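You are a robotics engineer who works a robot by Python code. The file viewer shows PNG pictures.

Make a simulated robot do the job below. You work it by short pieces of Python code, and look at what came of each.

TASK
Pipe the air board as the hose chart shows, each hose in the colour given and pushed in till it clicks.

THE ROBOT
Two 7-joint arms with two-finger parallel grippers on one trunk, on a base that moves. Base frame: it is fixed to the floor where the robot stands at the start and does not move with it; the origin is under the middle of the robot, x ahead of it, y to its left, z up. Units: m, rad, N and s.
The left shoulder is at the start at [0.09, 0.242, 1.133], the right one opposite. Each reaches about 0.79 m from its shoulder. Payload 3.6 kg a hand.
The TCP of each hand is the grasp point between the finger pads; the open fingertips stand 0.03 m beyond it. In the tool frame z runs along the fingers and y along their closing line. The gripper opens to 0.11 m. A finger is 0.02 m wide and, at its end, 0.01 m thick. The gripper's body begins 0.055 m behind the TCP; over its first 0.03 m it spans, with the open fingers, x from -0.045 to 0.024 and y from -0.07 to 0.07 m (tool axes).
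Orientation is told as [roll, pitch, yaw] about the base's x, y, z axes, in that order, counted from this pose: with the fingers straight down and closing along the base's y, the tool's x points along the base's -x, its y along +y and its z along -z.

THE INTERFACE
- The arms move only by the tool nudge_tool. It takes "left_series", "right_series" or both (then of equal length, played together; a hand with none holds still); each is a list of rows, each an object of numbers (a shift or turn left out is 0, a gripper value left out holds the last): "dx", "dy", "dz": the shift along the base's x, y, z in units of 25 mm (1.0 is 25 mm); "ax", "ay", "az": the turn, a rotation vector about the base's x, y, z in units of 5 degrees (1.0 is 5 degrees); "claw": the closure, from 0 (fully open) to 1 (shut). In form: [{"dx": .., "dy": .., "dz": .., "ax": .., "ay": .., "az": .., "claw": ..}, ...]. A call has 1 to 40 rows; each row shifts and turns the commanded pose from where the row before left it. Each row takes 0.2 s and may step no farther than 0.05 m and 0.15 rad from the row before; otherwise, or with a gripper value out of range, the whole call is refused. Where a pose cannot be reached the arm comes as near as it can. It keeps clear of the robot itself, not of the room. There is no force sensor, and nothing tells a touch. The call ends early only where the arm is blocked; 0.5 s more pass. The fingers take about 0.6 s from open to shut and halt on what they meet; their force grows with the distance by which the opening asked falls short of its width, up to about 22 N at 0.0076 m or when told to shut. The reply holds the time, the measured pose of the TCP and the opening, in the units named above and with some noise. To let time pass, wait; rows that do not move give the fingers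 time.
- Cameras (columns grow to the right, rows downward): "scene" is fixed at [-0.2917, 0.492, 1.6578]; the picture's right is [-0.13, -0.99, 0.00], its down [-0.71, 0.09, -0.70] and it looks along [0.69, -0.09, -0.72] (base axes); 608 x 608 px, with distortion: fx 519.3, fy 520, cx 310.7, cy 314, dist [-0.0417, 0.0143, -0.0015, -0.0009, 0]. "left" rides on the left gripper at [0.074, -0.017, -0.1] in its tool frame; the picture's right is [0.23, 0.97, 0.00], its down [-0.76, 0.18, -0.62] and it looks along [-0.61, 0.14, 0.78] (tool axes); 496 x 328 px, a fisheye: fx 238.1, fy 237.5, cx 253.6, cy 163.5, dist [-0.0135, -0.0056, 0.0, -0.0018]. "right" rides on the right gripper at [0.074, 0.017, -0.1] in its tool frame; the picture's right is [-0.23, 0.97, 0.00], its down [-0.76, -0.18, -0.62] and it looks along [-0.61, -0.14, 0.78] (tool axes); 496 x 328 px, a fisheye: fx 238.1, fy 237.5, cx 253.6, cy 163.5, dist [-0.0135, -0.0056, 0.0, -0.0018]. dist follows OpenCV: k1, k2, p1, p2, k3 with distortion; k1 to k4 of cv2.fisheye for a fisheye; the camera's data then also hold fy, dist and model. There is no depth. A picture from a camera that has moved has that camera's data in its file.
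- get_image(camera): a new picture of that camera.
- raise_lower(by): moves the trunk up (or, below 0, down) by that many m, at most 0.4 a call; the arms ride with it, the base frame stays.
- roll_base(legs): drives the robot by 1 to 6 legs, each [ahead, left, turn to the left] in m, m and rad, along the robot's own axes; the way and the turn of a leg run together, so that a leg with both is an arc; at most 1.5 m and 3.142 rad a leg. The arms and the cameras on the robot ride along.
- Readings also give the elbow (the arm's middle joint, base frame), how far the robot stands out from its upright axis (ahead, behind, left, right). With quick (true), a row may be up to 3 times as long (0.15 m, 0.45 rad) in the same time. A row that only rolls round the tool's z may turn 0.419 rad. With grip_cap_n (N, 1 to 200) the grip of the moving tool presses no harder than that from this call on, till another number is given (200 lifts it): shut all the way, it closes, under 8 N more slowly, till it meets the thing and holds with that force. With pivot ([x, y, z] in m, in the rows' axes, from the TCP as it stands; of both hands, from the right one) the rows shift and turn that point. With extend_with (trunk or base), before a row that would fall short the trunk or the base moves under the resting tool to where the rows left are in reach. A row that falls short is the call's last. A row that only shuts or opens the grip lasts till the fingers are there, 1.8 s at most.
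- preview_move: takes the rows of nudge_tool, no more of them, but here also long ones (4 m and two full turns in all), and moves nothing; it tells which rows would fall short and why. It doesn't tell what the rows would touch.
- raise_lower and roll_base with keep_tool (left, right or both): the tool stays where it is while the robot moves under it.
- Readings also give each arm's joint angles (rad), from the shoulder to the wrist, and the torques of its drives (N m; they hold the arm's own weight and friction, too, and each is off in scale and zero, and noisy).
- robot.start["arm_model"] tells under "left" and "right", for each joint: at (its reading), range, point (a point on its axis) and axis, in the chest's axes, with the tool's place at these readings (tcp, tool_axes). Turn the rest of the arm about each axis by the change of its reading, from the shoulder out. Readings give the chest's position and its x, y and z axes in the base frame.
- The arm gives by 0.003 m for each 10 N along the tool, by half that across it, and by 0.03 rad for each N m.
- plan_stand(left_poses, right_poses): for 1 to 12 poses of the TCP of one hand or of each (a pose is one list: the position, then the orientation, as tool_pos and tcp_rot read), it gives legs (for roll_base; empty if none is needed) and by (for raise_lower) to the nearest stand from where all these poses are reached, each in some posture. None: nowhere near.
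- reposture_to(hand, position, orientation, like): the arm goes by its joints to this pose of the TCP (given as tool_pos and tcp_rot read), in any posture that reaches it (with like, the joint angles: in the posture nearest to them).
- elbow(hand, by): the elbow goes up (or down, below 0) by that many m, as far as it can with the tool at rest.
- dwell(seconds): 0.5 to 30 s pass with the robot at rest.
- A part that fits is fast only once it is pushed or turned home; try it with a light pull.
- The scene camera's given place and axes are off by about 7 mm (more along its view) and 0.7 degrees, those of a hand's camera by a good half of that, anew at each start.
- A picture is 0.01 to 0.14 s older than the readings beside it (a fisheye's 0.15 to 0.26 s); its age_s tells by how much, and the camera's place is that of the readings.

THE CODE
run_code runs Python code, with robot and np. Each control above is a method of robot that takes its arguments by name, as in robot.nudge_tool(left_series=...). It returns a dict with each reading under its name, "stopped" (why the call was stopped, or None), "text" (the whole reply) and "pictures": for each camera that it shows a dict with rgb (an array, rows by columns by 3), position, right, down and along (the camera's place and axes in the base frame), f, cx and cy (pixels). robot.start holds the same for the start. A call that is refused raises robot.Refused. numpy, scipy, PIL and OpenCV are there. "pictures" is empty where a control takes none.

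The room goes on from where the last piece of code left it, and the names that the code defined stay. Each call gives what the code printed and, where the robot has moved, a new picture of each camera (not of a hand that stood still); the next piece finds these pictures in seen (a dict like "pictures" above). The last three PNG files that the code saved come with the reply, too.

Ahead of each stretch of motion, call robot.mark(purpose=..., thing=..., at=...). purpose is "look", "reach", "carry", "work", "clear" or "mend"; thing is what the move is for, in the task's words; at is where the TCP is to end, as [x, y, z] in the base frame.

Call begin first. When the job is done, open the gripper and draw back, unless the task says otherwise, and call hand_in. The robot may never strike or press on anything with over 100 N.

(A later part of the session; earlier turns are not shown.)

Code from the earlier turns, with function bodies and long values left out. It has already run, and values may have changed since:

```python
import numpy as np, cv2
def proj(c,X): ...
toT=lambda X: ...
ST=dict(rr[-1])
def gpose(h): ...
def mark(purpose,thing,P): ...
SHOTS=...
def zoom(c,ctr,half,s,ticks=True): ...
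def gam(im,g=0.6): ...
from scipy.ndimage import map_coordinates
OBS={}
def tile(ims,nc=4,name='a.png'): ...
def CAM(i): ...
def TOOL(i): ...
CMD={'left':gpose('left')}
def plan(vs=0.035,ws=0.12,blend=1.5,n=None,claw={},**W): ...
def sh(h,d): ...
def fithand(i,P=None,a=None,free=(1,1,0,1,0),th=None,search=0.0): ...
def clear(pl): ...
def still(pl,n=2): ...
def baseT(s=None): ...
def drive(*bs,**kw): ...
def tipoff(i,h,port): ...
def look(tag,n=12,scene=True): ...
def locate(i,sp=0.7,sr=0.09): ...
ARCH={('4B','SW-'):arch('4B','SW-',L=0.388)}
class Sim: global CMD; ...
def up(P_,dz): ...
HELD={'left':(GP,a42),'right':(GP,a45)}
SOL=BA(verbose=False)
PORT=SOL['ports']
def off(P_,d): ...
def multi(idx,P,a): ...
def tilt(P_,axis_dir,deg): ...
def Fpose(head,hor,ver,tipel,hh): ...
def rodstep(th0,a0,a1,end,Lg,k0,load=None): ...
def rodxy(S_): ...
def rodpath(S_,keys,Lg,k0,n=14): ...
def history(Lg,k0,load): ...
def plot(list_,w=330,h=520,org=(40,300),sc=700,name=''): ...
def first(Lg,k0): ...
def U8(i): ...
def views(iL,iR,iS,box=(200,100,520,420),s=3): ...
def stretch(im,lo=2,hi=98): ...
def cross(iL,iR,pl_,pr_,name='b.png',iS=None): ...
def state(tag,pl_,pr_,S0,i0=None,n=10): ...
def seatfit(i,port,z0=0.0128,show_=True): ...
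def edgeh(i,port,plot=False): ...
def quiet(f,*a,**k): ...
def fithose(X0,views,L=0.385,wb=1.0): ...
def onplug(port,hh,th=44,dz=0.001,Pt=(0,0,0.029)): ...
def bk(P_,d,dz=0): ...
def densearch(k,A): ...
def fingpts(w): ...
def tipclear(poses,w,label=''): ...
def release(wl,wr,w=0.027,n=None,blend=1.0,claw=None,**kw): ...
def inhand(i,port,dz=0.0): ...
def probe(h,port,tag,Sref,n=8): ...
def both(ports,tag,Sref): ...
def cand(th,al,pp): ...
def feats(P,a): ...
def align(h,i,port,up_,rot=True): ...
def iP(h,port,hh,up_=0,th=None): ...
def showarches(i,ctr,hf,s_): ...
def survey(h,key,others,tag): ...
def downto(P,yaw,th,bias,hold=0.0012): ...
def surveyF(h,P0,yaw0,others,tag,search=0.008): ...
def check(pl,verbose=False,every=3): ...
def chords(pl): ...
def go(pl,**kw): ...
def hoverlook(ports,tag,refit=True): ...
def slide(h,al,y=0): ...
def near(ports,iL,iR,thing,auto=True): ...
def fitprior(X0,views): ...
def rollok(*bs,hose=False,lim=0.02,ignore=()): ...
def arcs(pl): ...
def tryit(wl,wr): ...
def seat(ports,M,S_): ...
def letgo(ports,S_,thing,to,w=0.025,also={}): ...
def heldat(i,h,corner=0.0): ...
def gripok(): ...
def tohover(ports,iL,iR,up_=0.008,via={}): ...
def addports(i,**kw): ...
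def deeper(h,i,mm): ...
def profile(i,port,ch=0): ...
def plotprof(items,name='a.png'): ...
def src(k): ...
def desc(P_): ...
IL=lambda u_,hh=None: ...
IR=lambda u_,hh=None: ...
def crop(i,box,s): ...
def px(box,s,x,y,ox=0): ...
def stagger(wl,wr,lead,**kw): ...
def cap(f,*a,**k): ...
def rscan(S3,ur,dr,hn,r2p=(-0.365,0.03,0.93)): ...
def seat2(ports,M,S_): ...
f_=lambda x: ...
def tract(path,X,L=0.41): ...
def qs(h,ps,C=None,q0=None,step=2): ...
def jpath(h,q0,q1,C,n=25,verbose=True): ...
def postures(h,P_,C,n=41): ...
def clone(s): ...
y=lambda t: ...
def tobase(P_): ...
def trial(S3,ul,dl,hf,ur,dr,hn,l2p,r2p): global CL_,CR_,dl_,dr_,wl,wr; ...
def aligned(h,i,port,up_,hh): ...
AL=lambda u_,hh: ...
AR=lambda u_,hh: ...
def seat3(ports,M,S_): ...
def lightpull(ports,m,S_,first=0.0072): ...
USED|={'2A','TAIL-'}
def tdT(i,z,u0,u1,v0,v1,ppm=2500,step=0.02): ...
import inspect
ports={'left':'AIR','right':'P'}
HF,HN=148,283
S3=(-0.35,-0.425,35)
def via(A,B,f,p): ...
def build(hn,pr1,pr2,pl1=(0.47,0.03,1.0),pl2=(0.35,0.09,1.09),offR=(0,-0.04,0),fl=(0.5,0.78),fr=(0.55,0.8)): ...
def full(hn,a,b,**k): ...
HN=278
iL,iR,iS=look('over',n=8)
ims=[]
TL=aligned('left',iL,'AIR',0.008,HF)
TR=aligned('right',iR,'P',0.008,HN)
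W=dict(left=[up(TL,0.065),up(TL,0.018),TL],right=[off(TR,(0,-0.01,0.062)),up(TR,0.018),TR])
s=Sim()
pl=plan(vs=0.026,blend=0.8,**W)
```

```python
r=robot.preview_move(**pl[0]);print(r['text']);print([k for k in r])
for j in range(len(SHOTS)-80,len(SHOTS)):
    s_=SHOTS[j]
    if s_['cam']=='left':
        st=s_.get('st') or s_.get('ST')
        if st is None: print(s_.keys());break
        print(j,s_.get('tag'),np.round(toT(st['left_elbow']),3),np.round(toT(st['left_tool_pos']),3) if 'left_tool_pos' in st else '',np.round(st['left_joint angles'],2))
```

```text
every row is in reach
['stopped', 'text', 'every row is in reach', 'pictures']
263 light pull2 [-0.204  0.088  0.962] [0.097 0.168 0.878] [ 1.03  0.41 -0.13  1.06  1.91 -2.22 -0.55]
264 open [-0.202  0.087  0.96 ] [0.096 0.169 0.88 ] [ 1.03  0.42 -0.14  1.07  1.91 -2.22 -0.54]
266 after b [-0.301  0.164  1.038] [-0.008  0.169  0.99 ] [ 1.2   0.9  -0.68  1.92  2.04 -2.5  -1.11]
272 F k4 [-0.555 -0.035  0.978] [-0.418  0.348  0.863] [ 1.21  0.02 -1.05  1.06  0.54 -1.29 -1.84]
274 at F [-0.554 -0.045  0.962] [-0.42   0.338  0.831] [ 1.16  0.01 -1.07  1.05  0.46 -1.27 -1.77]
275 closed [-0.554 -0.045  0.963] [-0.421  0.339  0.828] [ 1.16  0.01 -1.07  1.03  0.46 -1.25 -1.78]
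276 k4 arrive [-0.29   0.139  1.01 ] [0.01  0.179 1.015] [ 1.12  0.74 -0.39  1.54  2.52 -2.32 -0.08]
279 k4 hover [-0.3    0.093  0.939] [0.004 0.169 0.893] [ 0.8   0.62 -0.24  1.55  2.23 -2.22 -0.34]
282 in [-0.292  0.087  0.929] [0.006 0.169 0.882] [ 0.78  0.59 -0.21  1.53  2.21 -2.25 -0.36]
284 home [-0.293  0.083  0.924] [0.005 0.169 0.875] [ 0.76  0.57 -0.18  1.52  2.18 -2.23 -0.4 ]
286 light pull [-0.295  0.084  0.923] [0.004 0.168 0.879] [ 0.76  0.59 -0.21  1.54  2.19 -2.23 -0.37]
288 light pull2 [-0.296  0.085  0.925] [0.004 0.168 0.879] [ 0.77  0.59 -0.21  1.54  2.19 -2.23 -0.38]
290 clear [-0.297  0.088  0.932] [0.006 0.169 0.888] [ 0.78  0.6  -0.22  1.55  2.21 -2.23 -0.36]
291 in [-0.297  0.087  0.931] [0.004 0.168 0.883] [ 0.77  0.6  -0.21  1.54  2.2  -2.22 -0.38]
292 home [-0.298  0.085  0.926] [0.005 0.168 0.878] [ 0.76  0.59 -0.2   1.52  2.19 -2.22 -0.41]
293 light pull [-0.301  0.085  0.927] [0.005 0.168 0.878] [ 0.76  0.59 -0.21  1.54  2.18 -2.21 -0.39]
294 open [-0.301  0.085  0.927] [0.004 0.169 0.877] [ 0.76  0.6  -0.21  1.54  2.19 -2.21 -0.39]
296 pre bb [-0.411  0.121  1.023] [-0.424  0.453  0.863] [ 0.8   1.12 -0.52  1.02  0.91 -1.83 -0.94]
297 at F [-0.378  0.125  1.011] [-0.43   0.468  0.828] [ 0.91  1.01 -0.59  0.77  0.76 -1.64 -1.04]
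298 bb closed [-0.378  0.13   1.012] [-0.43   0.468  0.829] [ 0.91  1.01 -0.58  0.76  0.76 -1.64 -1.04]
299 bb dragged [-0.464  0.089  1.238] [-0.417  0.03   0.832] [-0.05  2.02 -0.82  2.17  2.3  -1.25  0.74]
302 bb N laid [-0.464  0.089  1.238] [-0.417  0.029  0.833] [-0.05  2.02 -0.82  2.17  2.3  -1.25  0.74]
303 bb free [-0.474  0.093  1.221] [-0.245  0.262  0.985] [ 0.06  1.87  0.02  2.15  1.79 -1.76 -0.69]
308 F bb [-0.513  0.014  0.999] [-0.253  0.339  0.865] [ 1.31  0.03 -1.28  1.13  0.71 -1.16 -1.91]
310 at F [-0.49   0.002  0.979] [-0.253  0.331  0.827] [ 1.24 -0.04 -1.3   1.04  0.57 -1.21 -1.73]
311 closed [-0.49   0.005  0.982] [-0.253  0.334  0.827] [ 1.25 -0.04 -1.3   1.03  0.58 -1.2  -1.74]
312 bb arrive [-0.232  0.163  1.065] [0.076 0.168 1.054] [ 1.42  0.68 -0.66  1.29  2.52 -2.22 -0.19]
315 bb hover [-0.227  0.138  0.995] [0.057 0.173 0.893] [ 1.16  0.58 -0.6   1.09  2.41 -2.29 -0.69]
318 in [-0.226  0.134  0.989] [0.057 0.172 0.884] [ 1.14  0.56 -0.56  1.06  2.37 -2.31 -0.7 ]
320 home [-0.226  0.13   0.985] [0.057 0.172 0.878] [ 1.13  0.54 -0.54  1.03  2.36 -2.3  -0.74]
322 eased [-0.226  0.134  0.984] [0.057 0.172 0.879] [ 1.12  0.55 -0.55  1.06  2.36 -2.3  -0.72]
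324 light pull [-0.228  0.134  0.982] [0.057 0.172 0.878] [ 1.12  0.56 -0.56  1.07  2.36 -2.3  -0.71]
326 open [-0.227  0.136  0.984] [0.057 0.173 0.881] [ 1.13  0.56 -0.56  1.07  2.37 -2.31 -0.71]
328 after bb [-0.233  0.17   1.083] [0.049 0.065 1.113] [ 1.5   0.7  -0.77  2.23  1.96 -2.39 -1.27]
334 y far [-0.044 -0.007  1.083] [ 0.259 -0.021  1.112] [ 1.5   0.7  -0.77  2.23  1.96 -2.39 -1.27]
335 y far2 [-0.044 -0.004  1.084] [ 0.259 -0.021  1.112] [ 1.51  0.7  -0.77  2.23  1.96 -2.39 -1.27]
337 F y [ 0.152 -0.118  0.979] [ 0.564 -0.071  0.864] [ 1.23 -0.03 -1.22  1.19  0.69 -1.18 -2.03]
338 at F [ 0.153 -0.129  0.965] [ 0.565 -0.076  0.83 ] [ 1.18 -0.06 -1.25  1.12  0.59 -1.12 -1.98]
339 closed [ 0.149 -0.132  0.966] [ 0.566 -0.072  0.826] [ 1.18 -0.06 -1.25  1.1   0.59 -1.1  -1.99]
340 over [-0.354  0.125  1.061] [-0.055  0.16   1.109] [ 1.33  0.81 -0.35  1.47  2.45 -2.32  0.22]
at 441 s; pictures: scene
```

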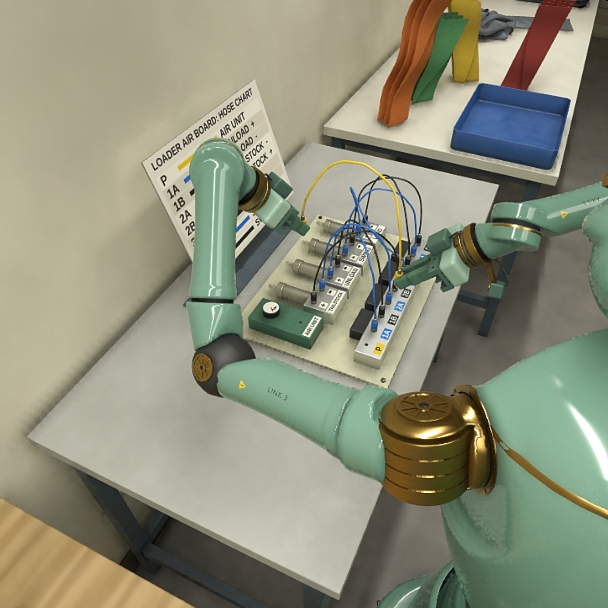

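```python
go(pl);gripok()
print(np.round(toT(ST['left_elbow']),3),ST['left_joint angles'],ST['right_joint angles'])
iL,iR,iS=hoverlook(ports,'y hover')
```

```text
left err mm [-2.2  0.6  1. ] deg [0.14 0.14 0.09] w 0.0124
right err mm [-0.8  0.2 -0.8] deg [0.42 0.16 0.32] w 0.013
w [0.0124, 0.013]
[-0.379  0.06   0.923] [0.728, 0.62, -0.003, 1.515, 1.986, -2.105, -0.265] [1.714, 0.068, -1.857, 1.688, -2.519, 0.756, -2.405]
shot 343 left y hover
shot 344 right y hover
shot 345 scene y hover
shot 343 ports ['P', 'AIR']
  located 343 [ 1.03 -0.33 -1.02  0.03 -0.01  0.02] rms px 0.05
shot 343 in hand P [-3.47  0.21 27.61] theta 41.1 side 0.0 rms 18.6
   slid mm 0.19
left AIR tip-port mm [-3.89  3.21  8.07] axis lean deg [0. 0.]
shot 344 ports ['P']
  located 344 [-0.05  0.47  0.13 -0.02 -0.   -0.  ] rms px 0.01
shot 344 in hand P [-2.35  0.   28.66] theta 46.9 side 0.0 rms 16.7
   slid mm 0.82
right P tip-port mm [0.22 0.59 7.69] axis lean deg [-0.1  0.1]
at 444 s; pictures: scene, right, left, a.png, b.png
```

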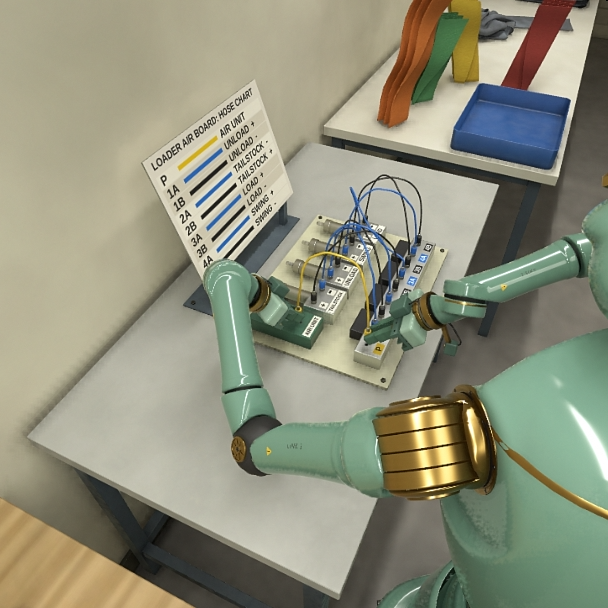

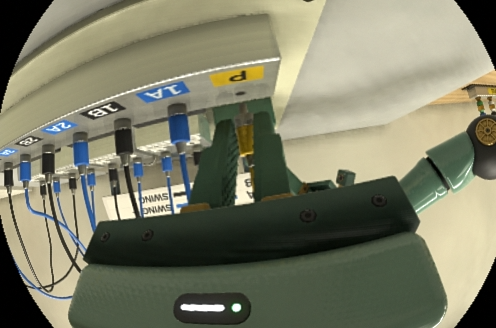

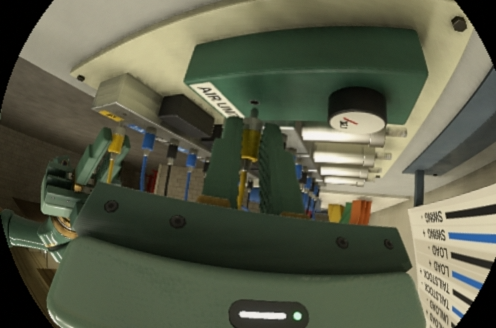

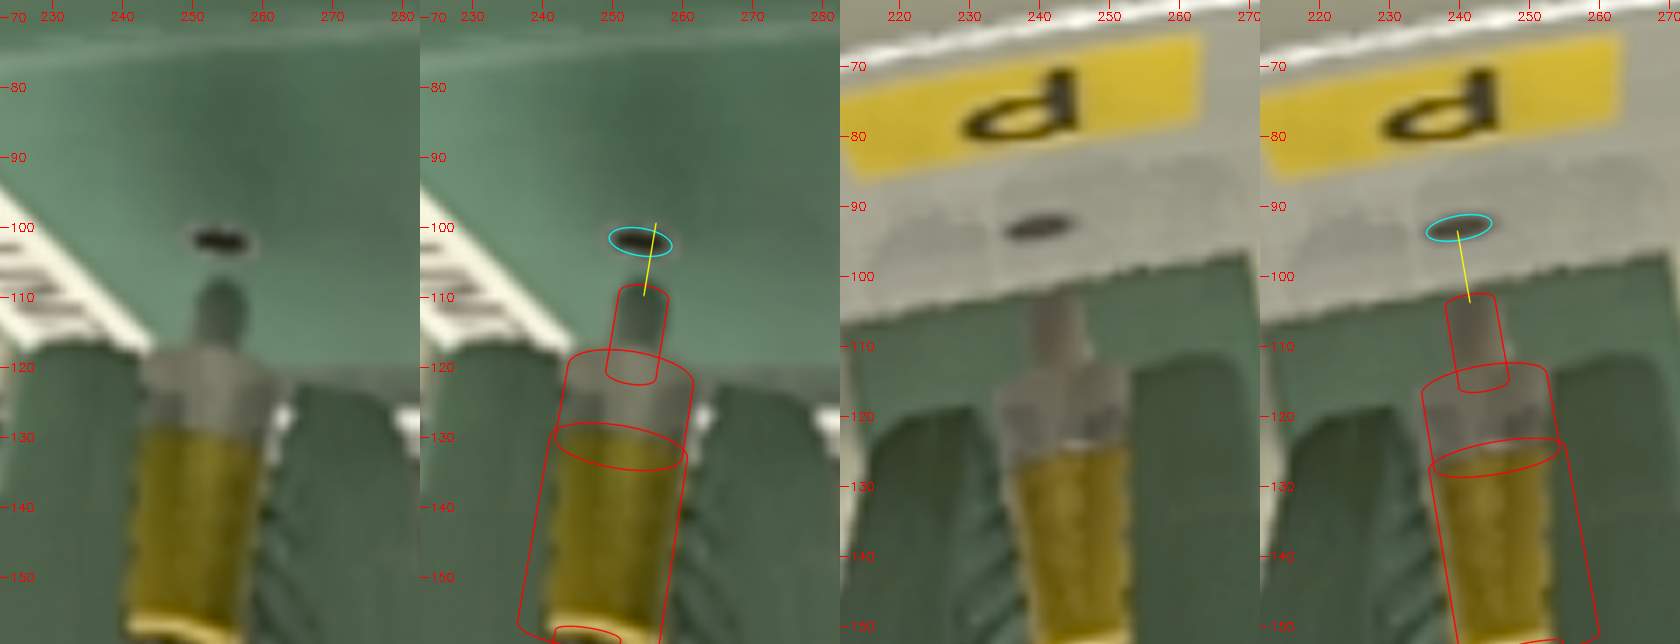

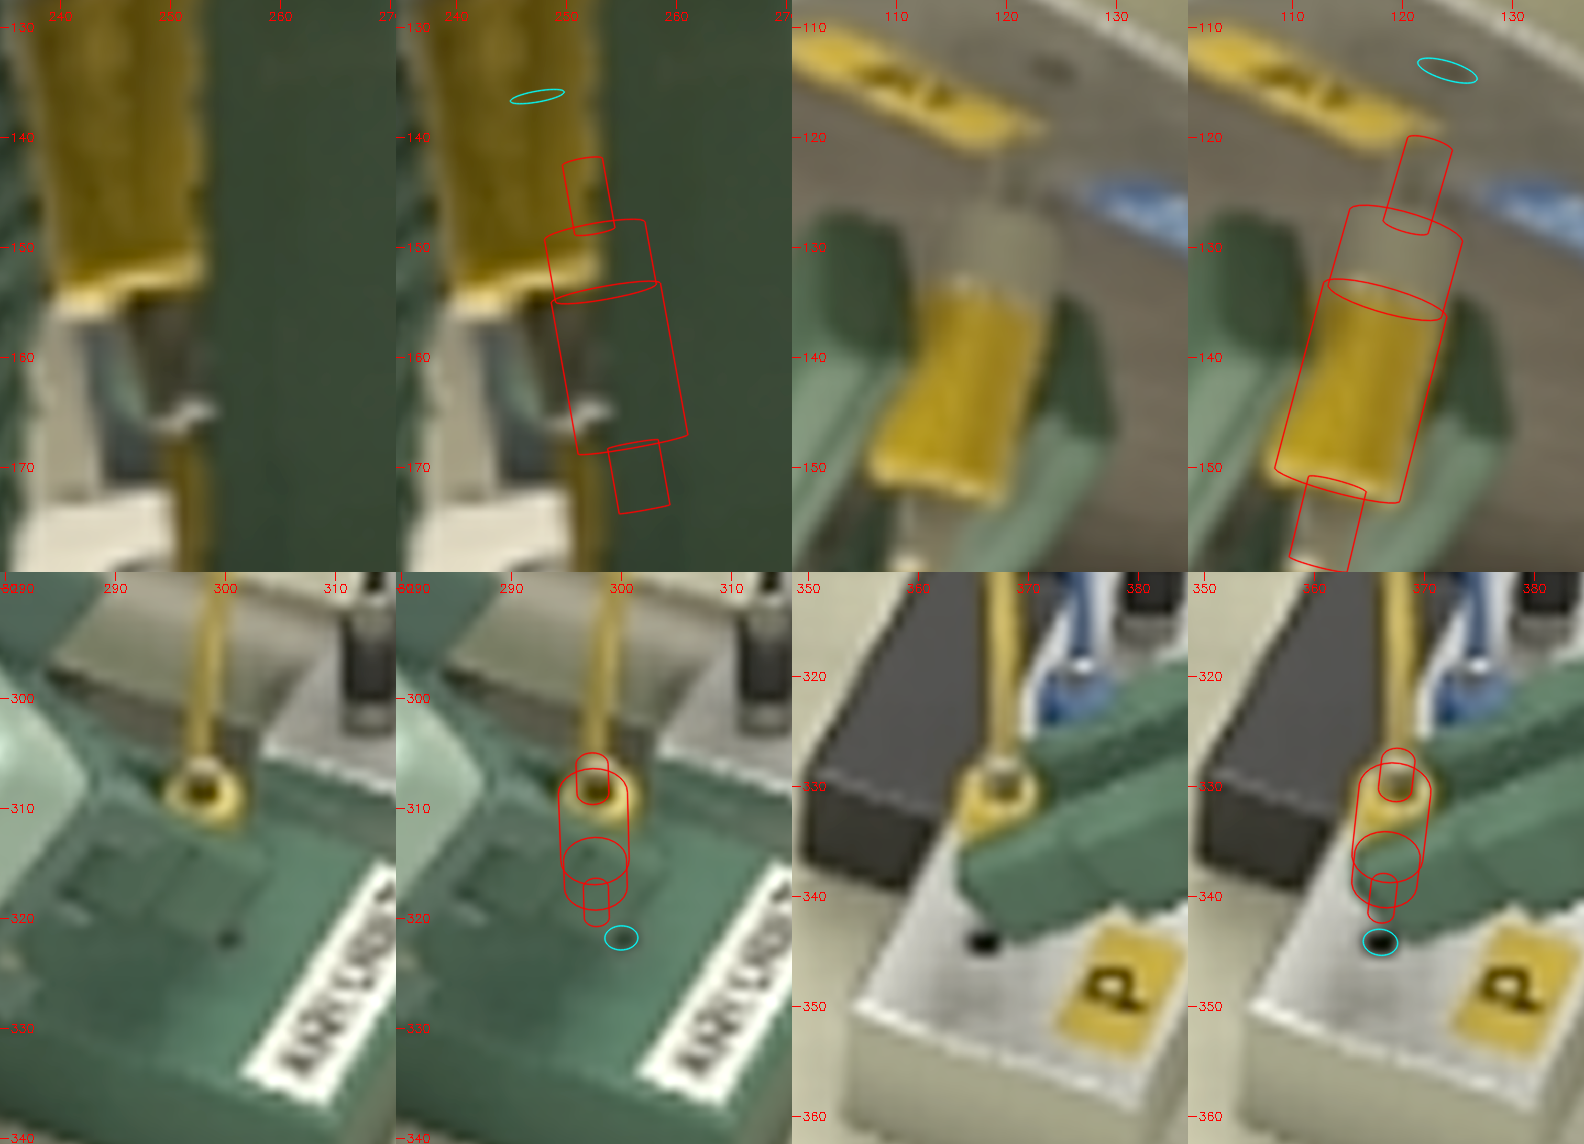

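```python
slide('right',0.6);slide('left',0.1)
o={'left':tipoff(iL,'left','AIR'),'right':tipoff(iR,'right','P')};print({h:np.round(o[h]*1e3,2) for h in o})
o['right']=o['right']-np.array([0,0.0003,0])
pl=plan(n=2,**{h:[sh(h,[-o[h][0],-o[h][1],0.0035-o[h][2]])] for h in o})
go(still(pl,1));gripok()
iL,iR,iS=hoverlook(ports,'y hover2')
```

```text
{'left': array([-3.89,  3.21,  7.97]), 'right': array([0.22, 0.59, 7.09])}
left err mm [ 0.4 -1.1  0.7] deg [0.18 0.05 0.05] w 0.0124
right err mm [-0.5  0.6  1.6] deg [0.42 0.16 0.32] w 0.013
w [0.0124, 0.013]
shot 346 left y hover2
shot 347 right y hover2
shot 348 scene y hover2
shot 346 ports ['P', 'AIR']
  located 346 [ 0.57  0.18 -0.79 -0.02 -0.01 -0.06] rms px 0.05
shot 346 in hand P [-3.32  0.21 27.77] theta 41.1 side 0.0 rms 16.9
   slid mm 0.31
left AIR tip-port mm [ 2.13 -1.06  3.22] axis lean deg [0.1 0. ]
shot 347 ports ['P']
  located 347 [-0.28 -0.03 -0.02  0.   -0.01 -0.  ] rms px 0.01
shot 347 in hand P [-2.85  0.   28.2 ] theta 46.9 side 0.0 rms 16.4
   slid mm -0.46
right P tip-port mm [0.14 0.28 5.09] axis lean deg [-0.1  0.1]
at 445 s; pictures: scene, left, a.png, b.png
```

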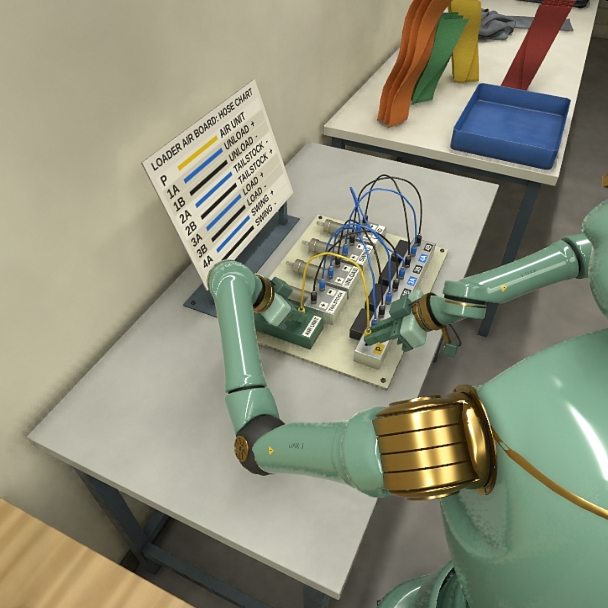

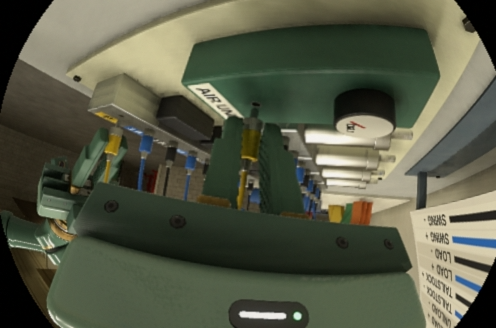

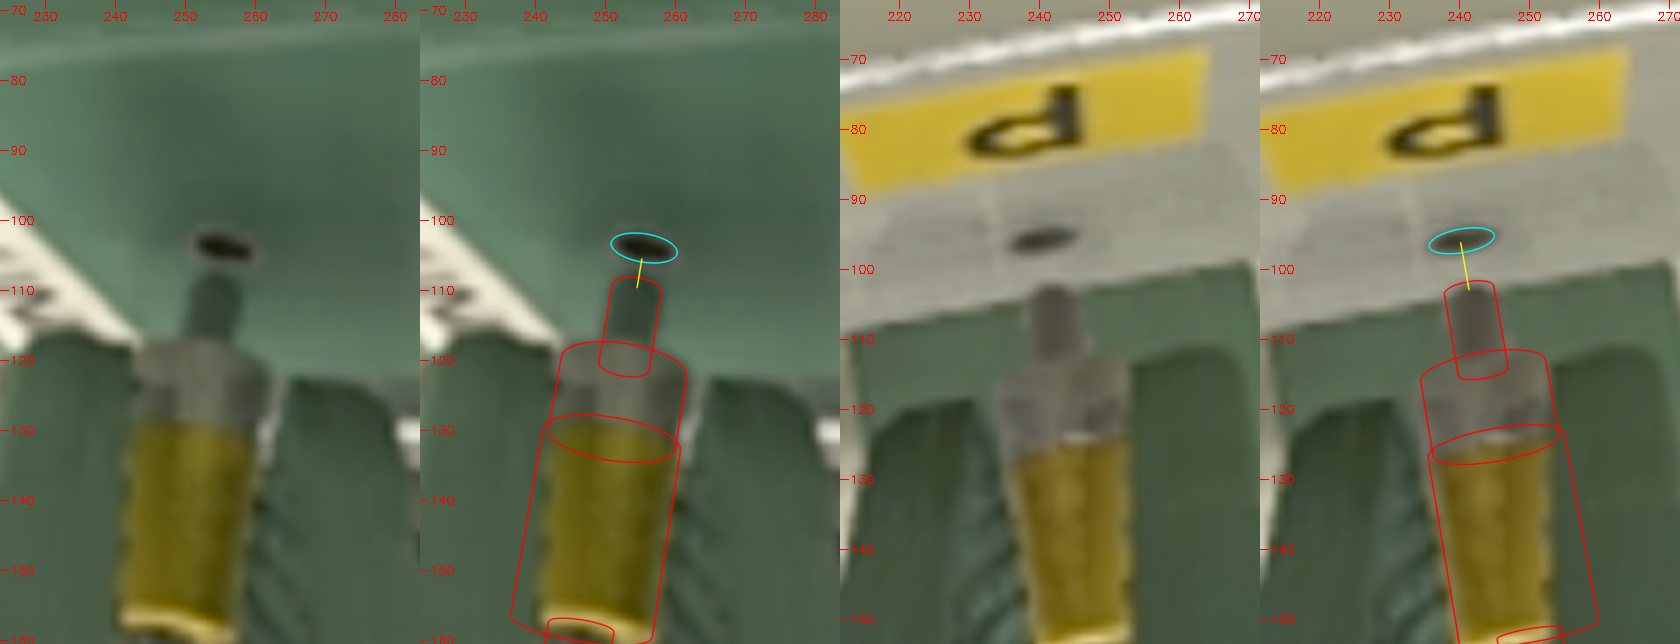

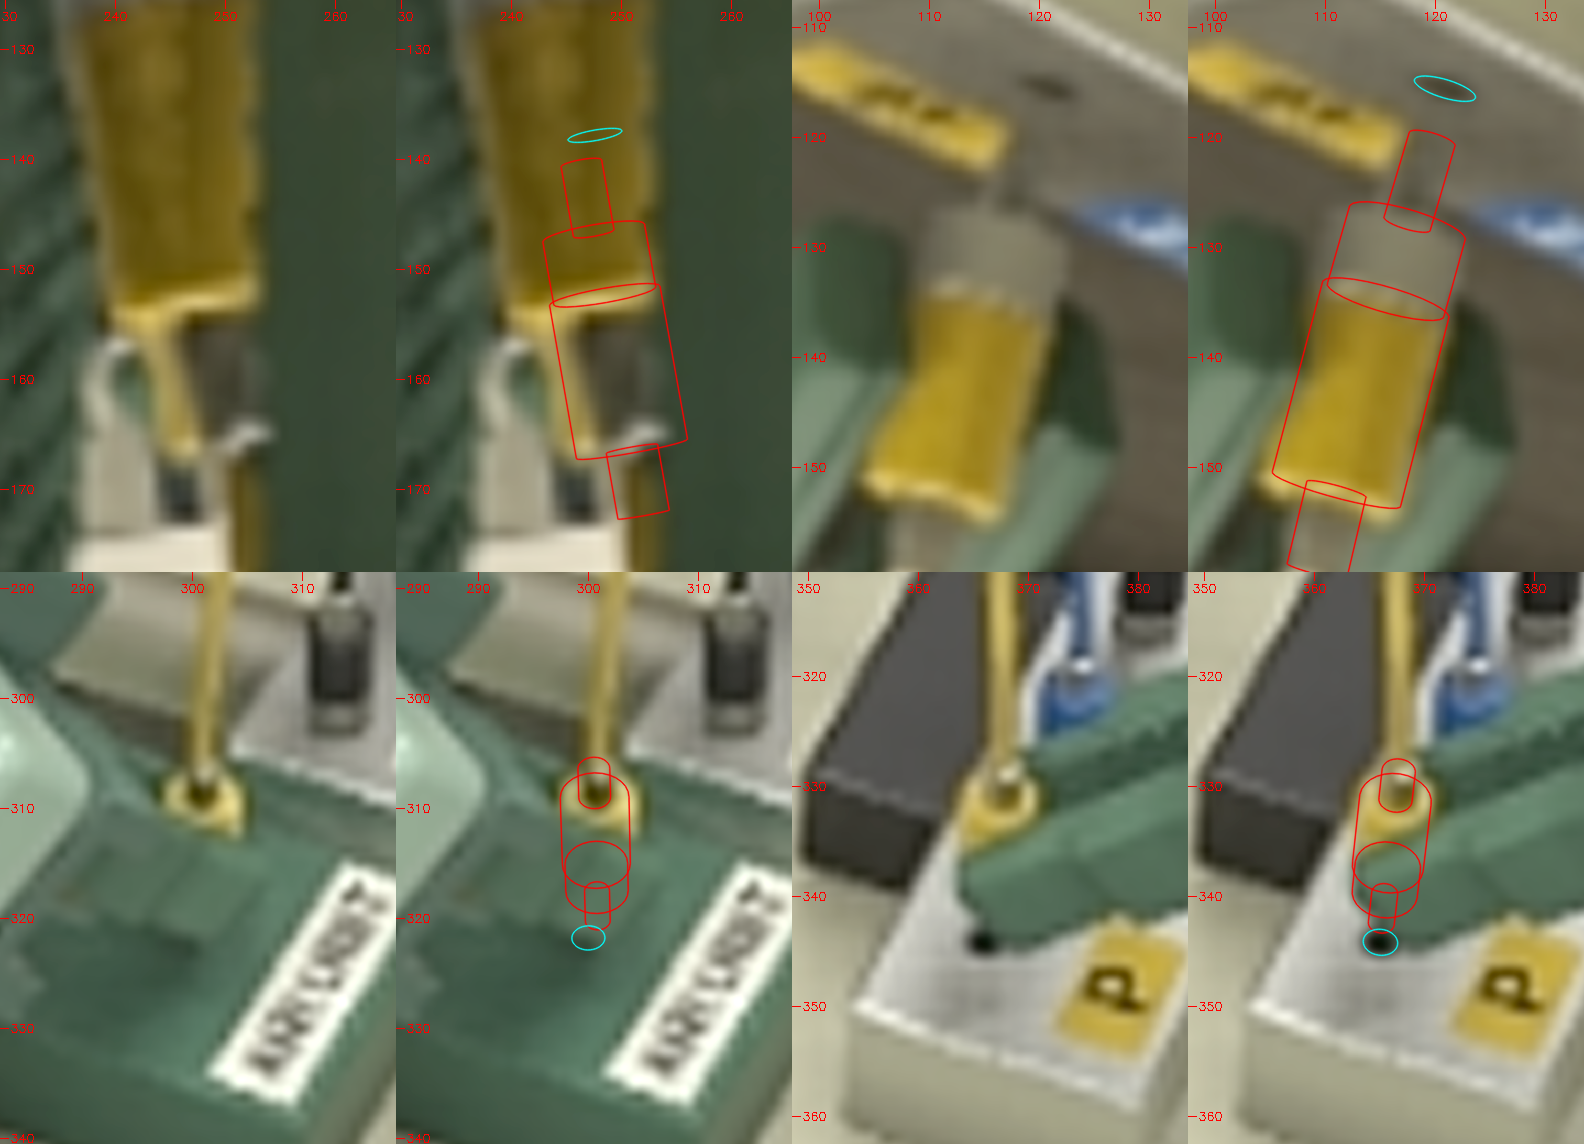

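```python
slide('left',0.2);slide('right',-0.2)
M={'left':dict(o=tipoff(iL,'left','AIR')*[0.8,0.8,1]),'right':dict(o=tipoff(iR,'right','P')*[1,0,1])};print({h:np.round(M[h]['o']*1e3,2) for h in M})
S0=dict(ST)
mark('work','yellow hose: push plugs into P and AIR UNIT',IR(-0.009))
out=seat3(ports,M,S0)
```

```text
{'left': array([ 1.7 , -0.85,  3.02]), 'right': array([0.14, 0.  , 5.29])}
>> left AIR in t 445.6 tip [ 1.14 -1.24 -2.17] edge 10.0 F [-1.3  0.4  5.9] w 0.0124 ports 0
>> right P in t 445.6 tip [-0.94 -0.98 -3.91] edge 5.2 F [0.6 6.3 4.5] w 0.013 ports 0
left z0 shift mm -0.35
right z0 shift mm 0.80
>> left AIR home t 446.7 tip [ 2.12 -1.5  -7.73] edge 7.4 F [ 0.1  6.6 19.8] w 0.0128 ports 0
>> right P home t 446.7 tip [ 0.38  0.48 -9.29] edge 7.8 F [ 2.2  2.6 19.9] w 0.013 ports 0
left AIR tip-port mm [ 2.12 -1.5  -7.73] axis lean deg [1.4 0.3]
right P tip-port mm [ 0.38  0.48 -9.29] axis lean deg [0.1 1.4]
at 447 s; pictures: scene, right, left, a.png
```

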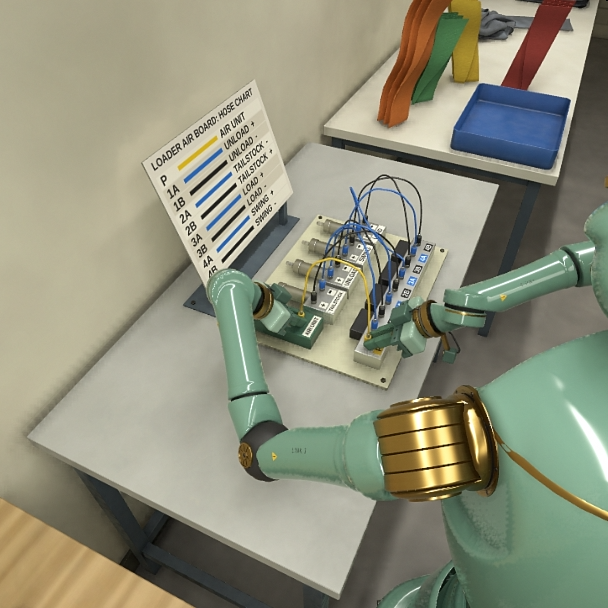

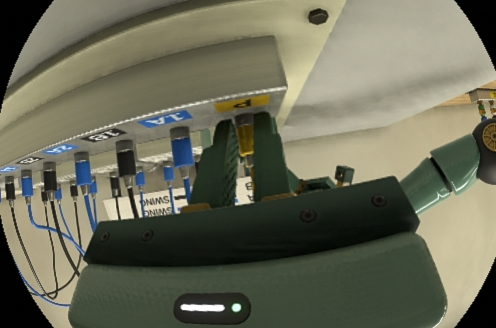

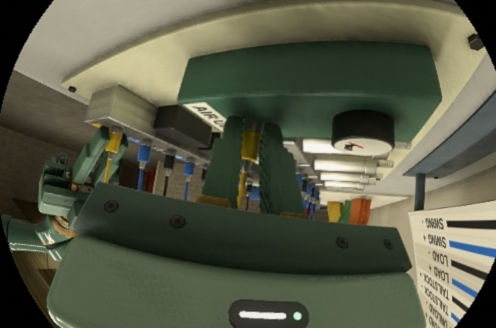

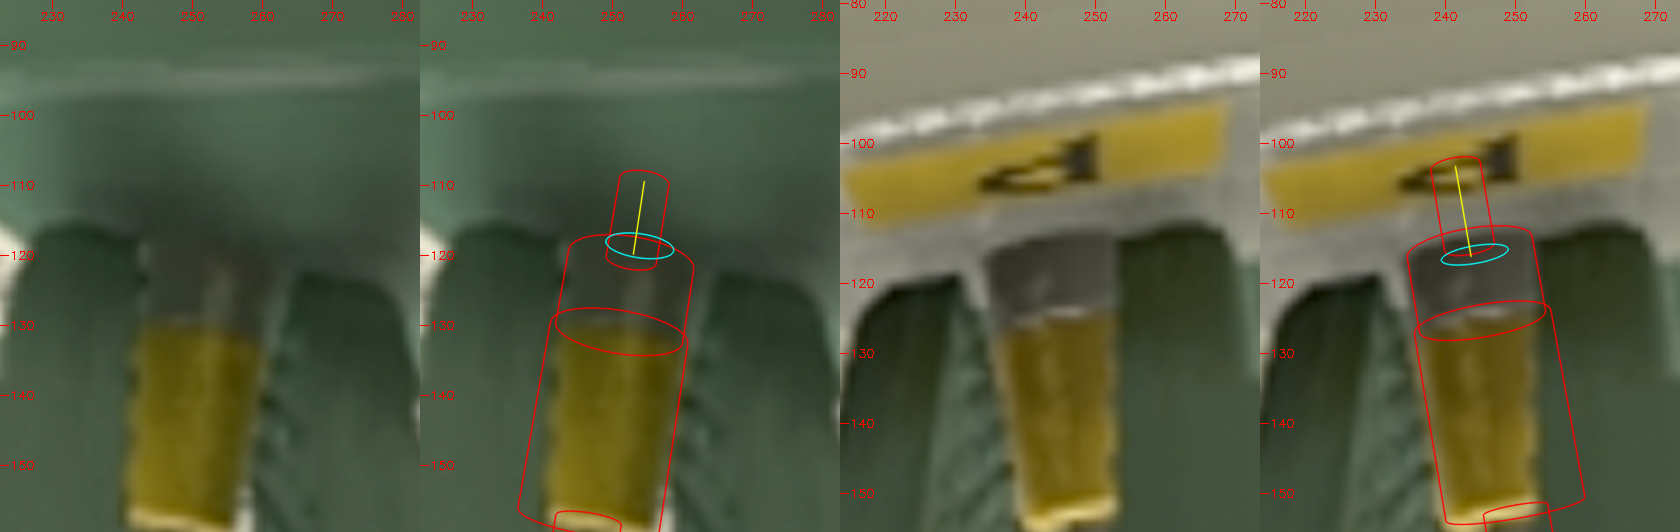

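```python
m=out[0]
ims=[]
for h in ports:
    i=m[h]['i'];c=CAM(i)
    im,o=zoom(c,proj(c,PORT[ports[h]]+[0,0,0.004])[0],(22,22),16);ims.append(gam(im,0.6))
i=m['left']['i'];c=CAM(i);im,o=zoom(c,proj(c,PORT['P']+[0,0,0.004])[0],(22,22),16);ims.append(gam(im,0.7))
tile(ims,2,'a.png')
```

```text
at 447 s; pictures: a.png
```

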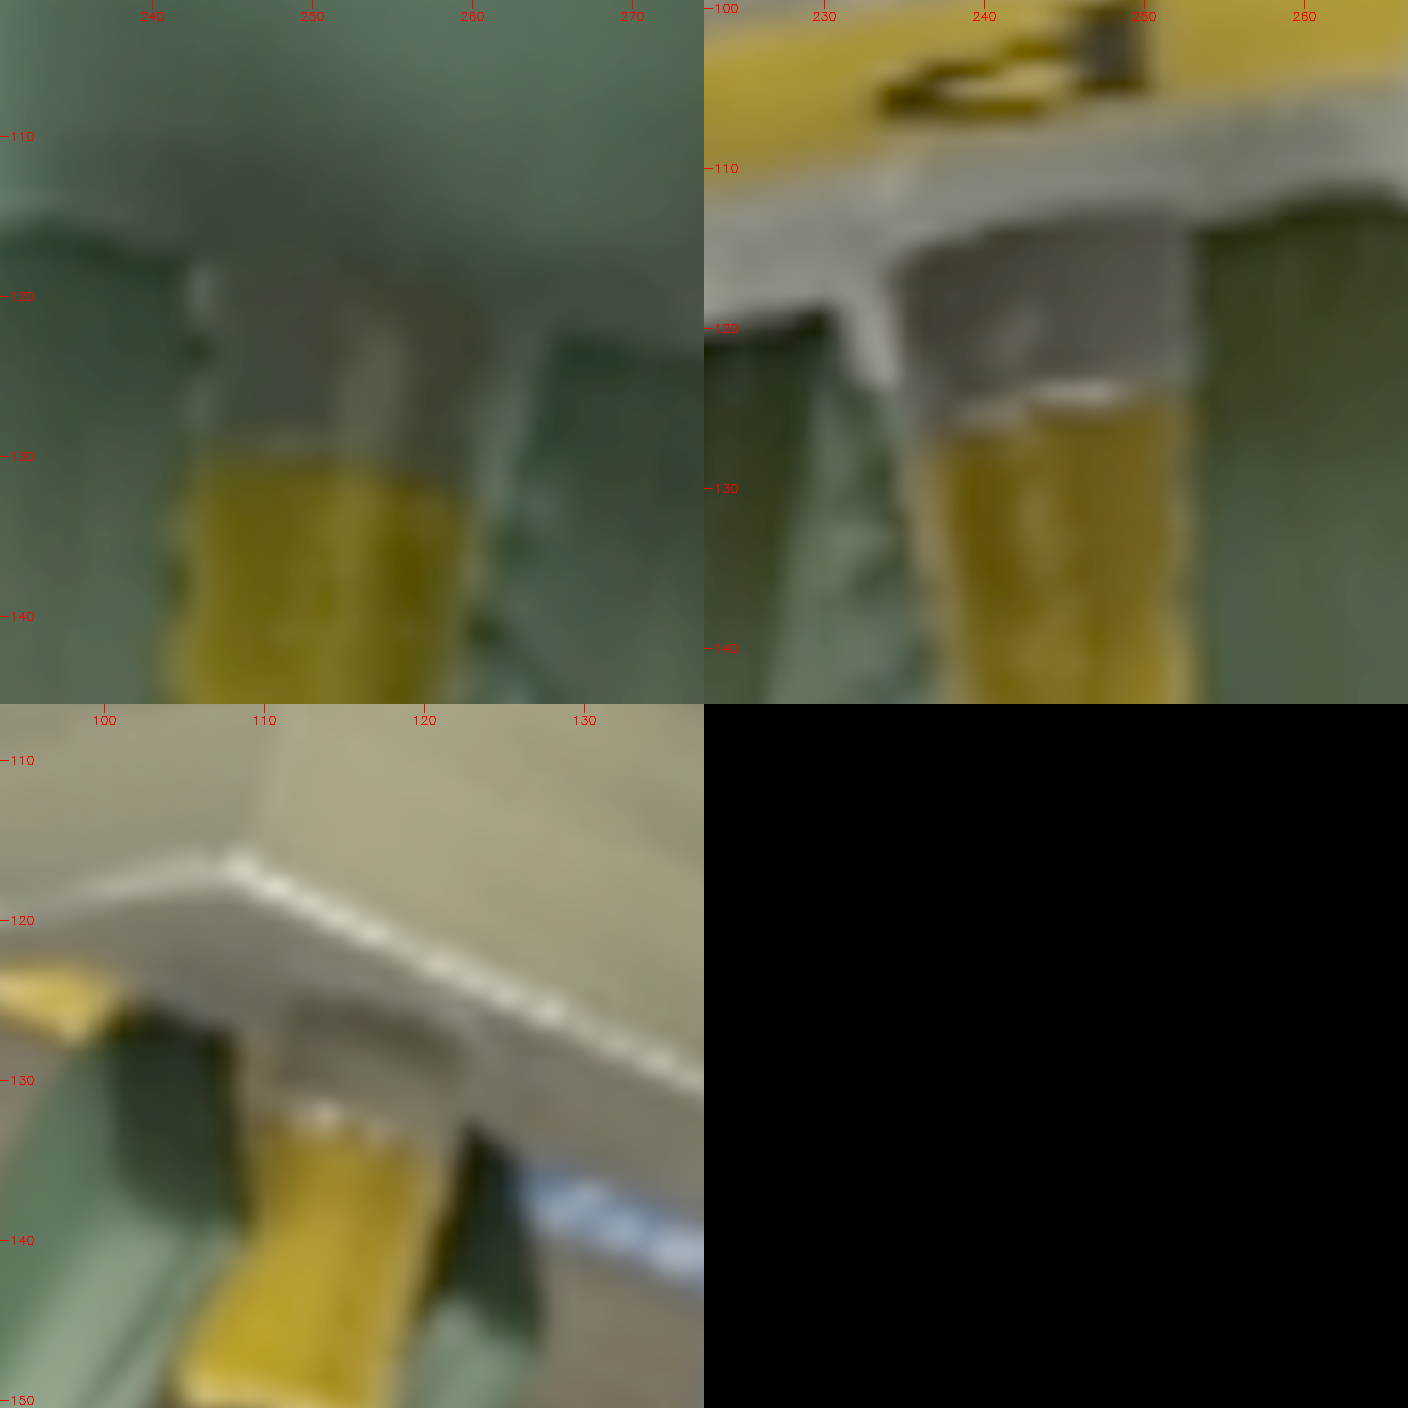

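```python
m1=lightpull(ports,out[0],S0,first=0.0068)
```

```text
>> left AIR eased t 447.8 tip [ 1.27 -1.61 -7.53] edge 8.0 F [-1.   6.2  8.9] w 0.0128 ports 0
>> right P eased t 447.8 tip [ 0.16  0.38 -9.68] edge 7.6 F [ 1.5 -0.4  6.2] w 0.013 ports 0
left k N/mm 1.70 dz 7.00
right k N/mm 2.01 dz 4.57
>> left AIR light pull t 448.5 tip [ 0.75 -0.99 -8.47] edge 12.0 F [-1.2  4.4 -0.9] w 0.0128 ports 0
>> right P light pull t 448.5 tip [-0.1  -0.23 -9.58] edge 7.7 F [ 1.3 -2.6 -2.5] w 0.013 ports 0
left AIR tip-port mm [ 0.75 -0.99 -8.47] axis lean deg [0.1 0.4]
right P tip-port mm [-0.1  -0.23 -9.58] axis lean deg [ 0.1 -0.4]
at 449 s; pictures: scene, a.png
```

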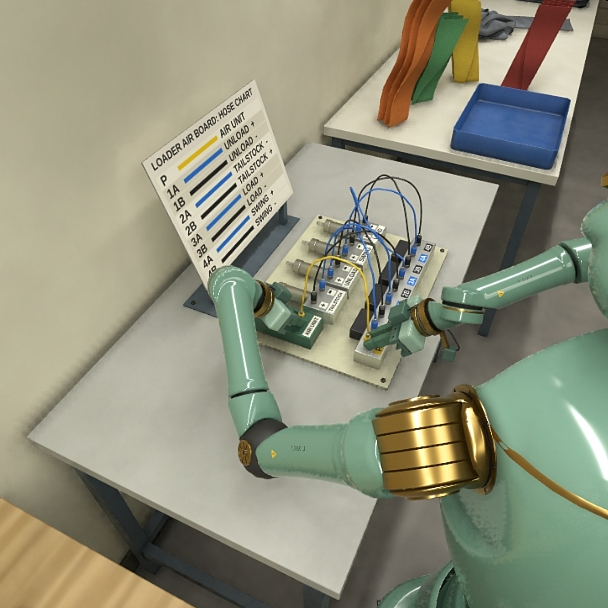

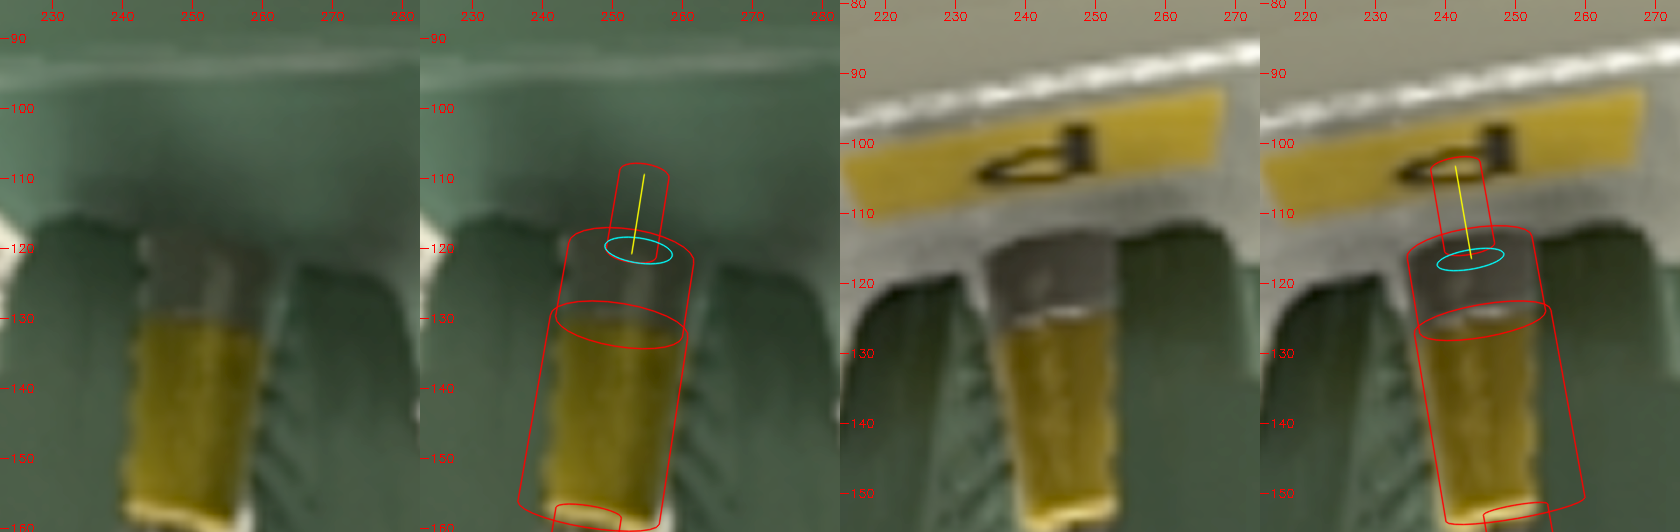

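```python
quiet(go,still(plan(n=1,left=[sh('left',[0,0,0.001])]),2))
m2=both({'left':'AIR'},'light pull2',S0)
def edgeline(i,X0,half=0.012):
    """row offset (px) of the bright top edge of the air unit against its projection"""
    c=CAM(i);g=c['rgb'].astype(float).mean(2);offs=np.arange(-6,6,0.05);pr=0
    for dv in np.linspace(-half,half,25):
        q=proj(c,X0+[0,dv,0])[0];pr=pr+map_coordinates(g,[q[1]+offs,q[0]+0*offs],order=3)
    pr=pr/25;d2=-np.gradient(np.gradient(cv2.GaussianBlur(pr[:,None],(0,0),14)[:,0]));k=np.argmax(d2[25:-25])+25
    return offs[k]
best=[]
for du in np.arange(0.020,0.040,0.0005):
    X0=PORT['AIR']+[-du,0.012,0];best.append((du,edgeline(346,X0),edgeline(343,X0)))
print([(round(a*1e3,1),round(b,2),round(c_,2)) for a,b,c_ in best])
```

```text
>> left AIR light pull2 t 449.2 tip [ 0.62 -0.29 -8.08] edge 7.3 F [-1.2  4.4 -2.4] w 0.0128 ports 0
[(np.float64(20.0), np.float64(-0.25), np.float64(1.3)), (np.float64(20.5), np.float64(0.15), np.float64(1.75)), (np.float64(21.0), np.float64(0.6), np.float64(2.2)), (np.float64(21.5), np.float64(1.3), np.float64(2.6)), (np.float64(22.0), np.float64(1.8), np.float64(3.0)), (np.float64(22.5), np.float64(-4.75), np.float64(-4.75)), (np.float64(23.0), np.float64(-4.75), np.float64(-4.75)), (np.float64(23.5), np.float64(-4.75), np.float64(-4.75)), (np.float64(24.0), np.float64(-4.2), np.float64(-4.75)), (np.float64(24.5), np.float64(-3.65), np.float64(-4.75)), (np.float64(25.0), np.float64(-3.2), np.float64(-4.75)), (np.float64(25.5), np.float64(-2.7), np.float64(4.7)), (np.float64(26.0), np.float64(-2.25), np.float64(4.7)), (np.float64(26.5), np.float64(-1.75), np.float64(4.7)), (np.float64(27.0), np.float64(-1.3), np.float64(4.7)), (np.float64(27.5), np.float64(-0.8), np.float64(4.7)), (np.float64(28.0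), np.float64(-0.3), np.float64(4.7)), (np.float64(28.5), np.float64(0.2), np.float64(-4.75)), (np.float64(29.0), np.float64(-4.75), np.float64(-4.75)), (np.float64(29.5), np.float64(-4.75), np.float64(-4.75)), (np.float64(30.0), np.float64(-4.55), np.float64(-4.5)), (np.float64(30.5), np.float64(-4.3), np.float64(-4.2)), (np.float64(31.0), np.float64(-4.0), np.float64(-3.8)), (np.float64(31.5), np.float64(-3.5), np.float64(-3.3)), (np.float64(32.0), np.float64(-3.0), np.float64(-2.85)), (np.float64(32.5), np.float64(-2.5), np.float64(-2.35)), (np.float64(33.0), np.float64(-1.95), np.float64(-1.85)), (np.float64(33.5), np.float64(-1.45), np.float64(-1.35)), (np.float64(34.0), np.float64(-0.9), np.float64(-0.85)), (np.float64(34.5), np.float64(-0.35), np.float64(-0.35)), (np.float64(35.0), np.float64(0.15), np.float64(0.15)), (np.float64(35.5), np.float64(0.7), np.float64(0.65)), (np.float64(36.0), np.float64(1.25), np.float64(1.2)), (np.float64(36.5), np.float64(1.8), np.float64(1.7)), (np.float64(37.0), np.float64(2.35), np.float64(2.2)), (np.float64(37.5), np.float64(2.9), np.float64(2.75)), (np.float64(38.0), np.float64(3.45), np.float64(3.25)), (np.float64(38.5), np.float64(3.9), np.float64(3.75)), (np.float64(39.0), np.float64(4.3), np.float64(4.15)), (np.float64(39.5), np.float64(4.7), np.float64(4.5))]
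at 449 s; pictures: scene
```

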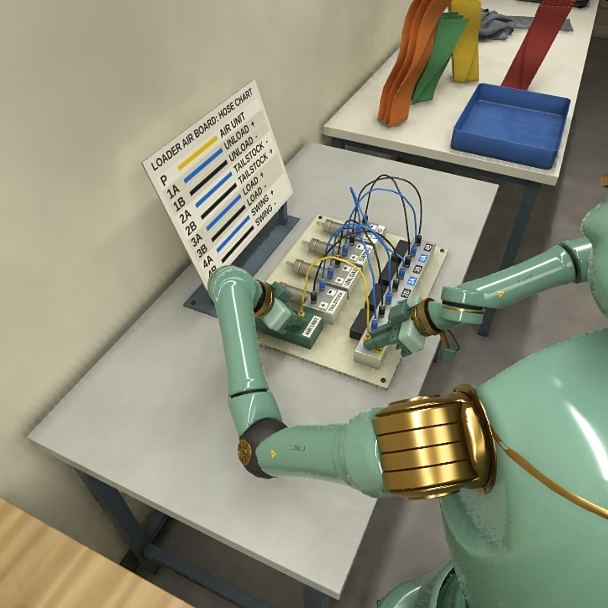

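```python
X0=PORT['AIR']+[-0.03485,0.012,0]
for i in [out[0]['left']['i'],m1['left']['i'],m2['left']['i']]:
    e=edgeline(i,X0);c=CAM(i);J=np.array([(proj(c,X0+np.eye(3)[k]*1e-3)[0][1]-proj(c,X0)[0][1]) for k in range(3)])
    o=tipoff(i,'left','AIR')*1e3
    # world appears shifted by s: s_xy = o_xy (hole is under the tip), solve s_z
    sz=(e-J[0]*o[0]-J[1]*o[1])/J[2]
    P,a,im=quiet(fithand,i,*HELD['left'],free=(1,0,0,0,0));sl=(P-HELD['left'][0])@a*1e3
    print(i,SHOTS[i]['tag'],'edge px %.2f'%e,'J',J.round(2),'o',o.round(2),'tip z (edge-referenced) %.2f'%(o[2]-sz),'slid %.2f'%sl,'-> %.2f'%(o[2]-sz-sl))
```

```text
351 home edge px 2.25 J [ 0.9  -0.11  1.7 ] o [ 2.12 -1.5  -7.73] tip z (edge-referenced) -7.84 slid 0.30 -> -8.14
355 light pull edge px 0.50 J [ 0.92 -0.11  1.67] o [ 0.75 -0.99 -8.47] tip z (edge-referenced) -8.29 slid 0.12 -> -8.41
357 light pull2 edge px 0.75 J [ 0.92 -0.11  1.65] o [ 0.62 -0.29 -8.08] tip z (edge-referenced) -8.17 slid -0.00 -> -8.17
at 449 s; pictures: none, as the robot has not moved
```

```python
for i,p_ in[(263,'UNL+'),(292,'TAIL+'),(293,'TAIL+'),(320,'TAIL-'),(324,'TAIL-'),(351,'AIR'),(355,'AIR'),(357,'AIR')]:
    P,a,im=quiet(fithand,i,*HELD['left'],free=(1,1,0,0,0));p,R=TOOL(i);o=p+R@(P+a*0.0212)-PORT[p_]
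    print(i,SHOTS[i]['tag'],p_,np.round(o*1e3,2),'feat',list(OBS.get(i,{})),np.round(SOL['nz'].get(i,0),2),edgeh(i,p_))
print({k:np.round(v,4) for k,v in PORT.items()})
```

```text
263 light pull2 UNL+ [-0.49 -0.75 -9.2 ] feat ['TAIL+', 'TAIL-', 'P'] [ 0.86 -0.63 -0.62  0.02 -0.04 -0.04] (np.float64(8.3), 20)
292 home TAIL+ [-0.18 -0.25 -8.68] feat ['P', 'AIR'] [ 0.52 -0.15  0.13 -0.01  0.03 -0.01] (np.float64(7.6), 18)
293 light pull TAIL+ [-0.65  1.03 -8.35] feat ['AIR', 'P'] [ 1.61 -0.46 -1.93 -0.05 -0.05 -0.1 ] (np.float64(7.9), 19)
320 home TAIL- [ 1.12 -0.52 -8.13] feat ['AIR'] [ 0.38 -1.37 -0.17  0.03  0.01  0.03] (np.float64(7.9), 18)
324 light pull TAIL- [-0.16 -0.63 -8.84] feat ['P', 'AIR'] [ 1.13 -0.51 -0.35 -0.1  -0.01 -0.03] (np.float64(8.1), 19)
351 home AIR [ 2.17 -1.42 -8.04] feat [] [0. 0. 0. 0. 0. 0.] (np.float64(7.4), 18)
355 light pull AIR [ 0.8  -0.92 -8.6 ] feat [] [0. 0. 0. 0. 0. 0.] (np.float64(12.0), 19)
357 light pull2 AIR [ 0.69 -0.17 -8.12] feat [] [0. 0. 0. 0. 0. 0.] (np.float64(7.3), 19)
{'P': array([-0.0494,  0.0042,  0.8449]), '1A': array([-0.0044,  0.004 ,  0.8449]), '1B': array([0.0406, 0.0038, 0.8449]), '2A': array([0.0856, 0.0036, 0.8449]), '2B': array([0.1306, 0.0034, 0.8449]), '3A': array([0.1756, 0.0032, 0.8449]), '3B': array([0.2206, 0.003 , 0.8449]), '4A': array([0.2656, 0.0028, 0.8449]), '4B': array([0.3106, 0.0026, 0.8449]), 'AIR': array([-0.0487,  0.1542,  0.8449]), 'TAIL+': array([0.0188, 0.1539, 0.8449]), 'TAIL-': array([0.0638, 0.1537, 0.8449]), 'UNL+': array([0.1088, 0.1535, 0.8449]), 'UNL-': array([0.1538, 0.1533, 0.8449]), 'SW+': array([0.1988, 0.1531, 0.8449]), 'SW-': array([0.2438, 0.1529, 0.8449]), 'LOAD+': array([0.2888, 0.1527, 0.8449]), 'LOAD-': array([0.3338, 0.1526, 0.8449])}
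at 449 s; pictures: none, as the robot has not moved
```

```python
print(USED, list(ARCH) if isinstance(ARCH,dict) else len(ARCH))
k0=list(ARCH)[-1] if isinstance(ARCH,dict) else None
print(k0, np.round(np.array(ARCH[k0])[::6],3) if k0 else '')
for h in CMD: print(h,np.round(CMD[h][0],4),np.round(gpose(h)[0],4),np.round(CMD[h][1][:,2],3))
```

```text
{'SW+', '2B', '4A', '1A', '3A', 'LOAD-', '3B', '1B', 'UNL-', 'TAIL+', 'TAIL-', 'SW-', 'LOAD+', 'UNL+', '4B', '2A'} [('4B', 'SW-'), ('3A', 'LOAD+'), ('3B', 'LOAD-'), ('4A', 'SW+'), ('1B', 'UNL-'), ('1A', 'UNL+'), ('2B', 'TAIL+'), ('2A', 'TAIL-')]
('2A', 'TAIL-') [[0.086 0.004 0.878]
 [0.084 0.017 0.973]
 [0.075 0.079 1.038]
 [0.066 0.141 0.973]
 [0.064 0.154 0.878]]
left [-0.0466  0.1538  0.8566] [-0.0477  0.1527  0.8558] [ 0.558 -0.349 -0.753]
right [-0.0485  0.0041  0.858 ] [-0.0489  0.0051  0.8567] [-0.101  0.72  -0.686]
at 449 s; pictures: none, as the robot has not moved
```

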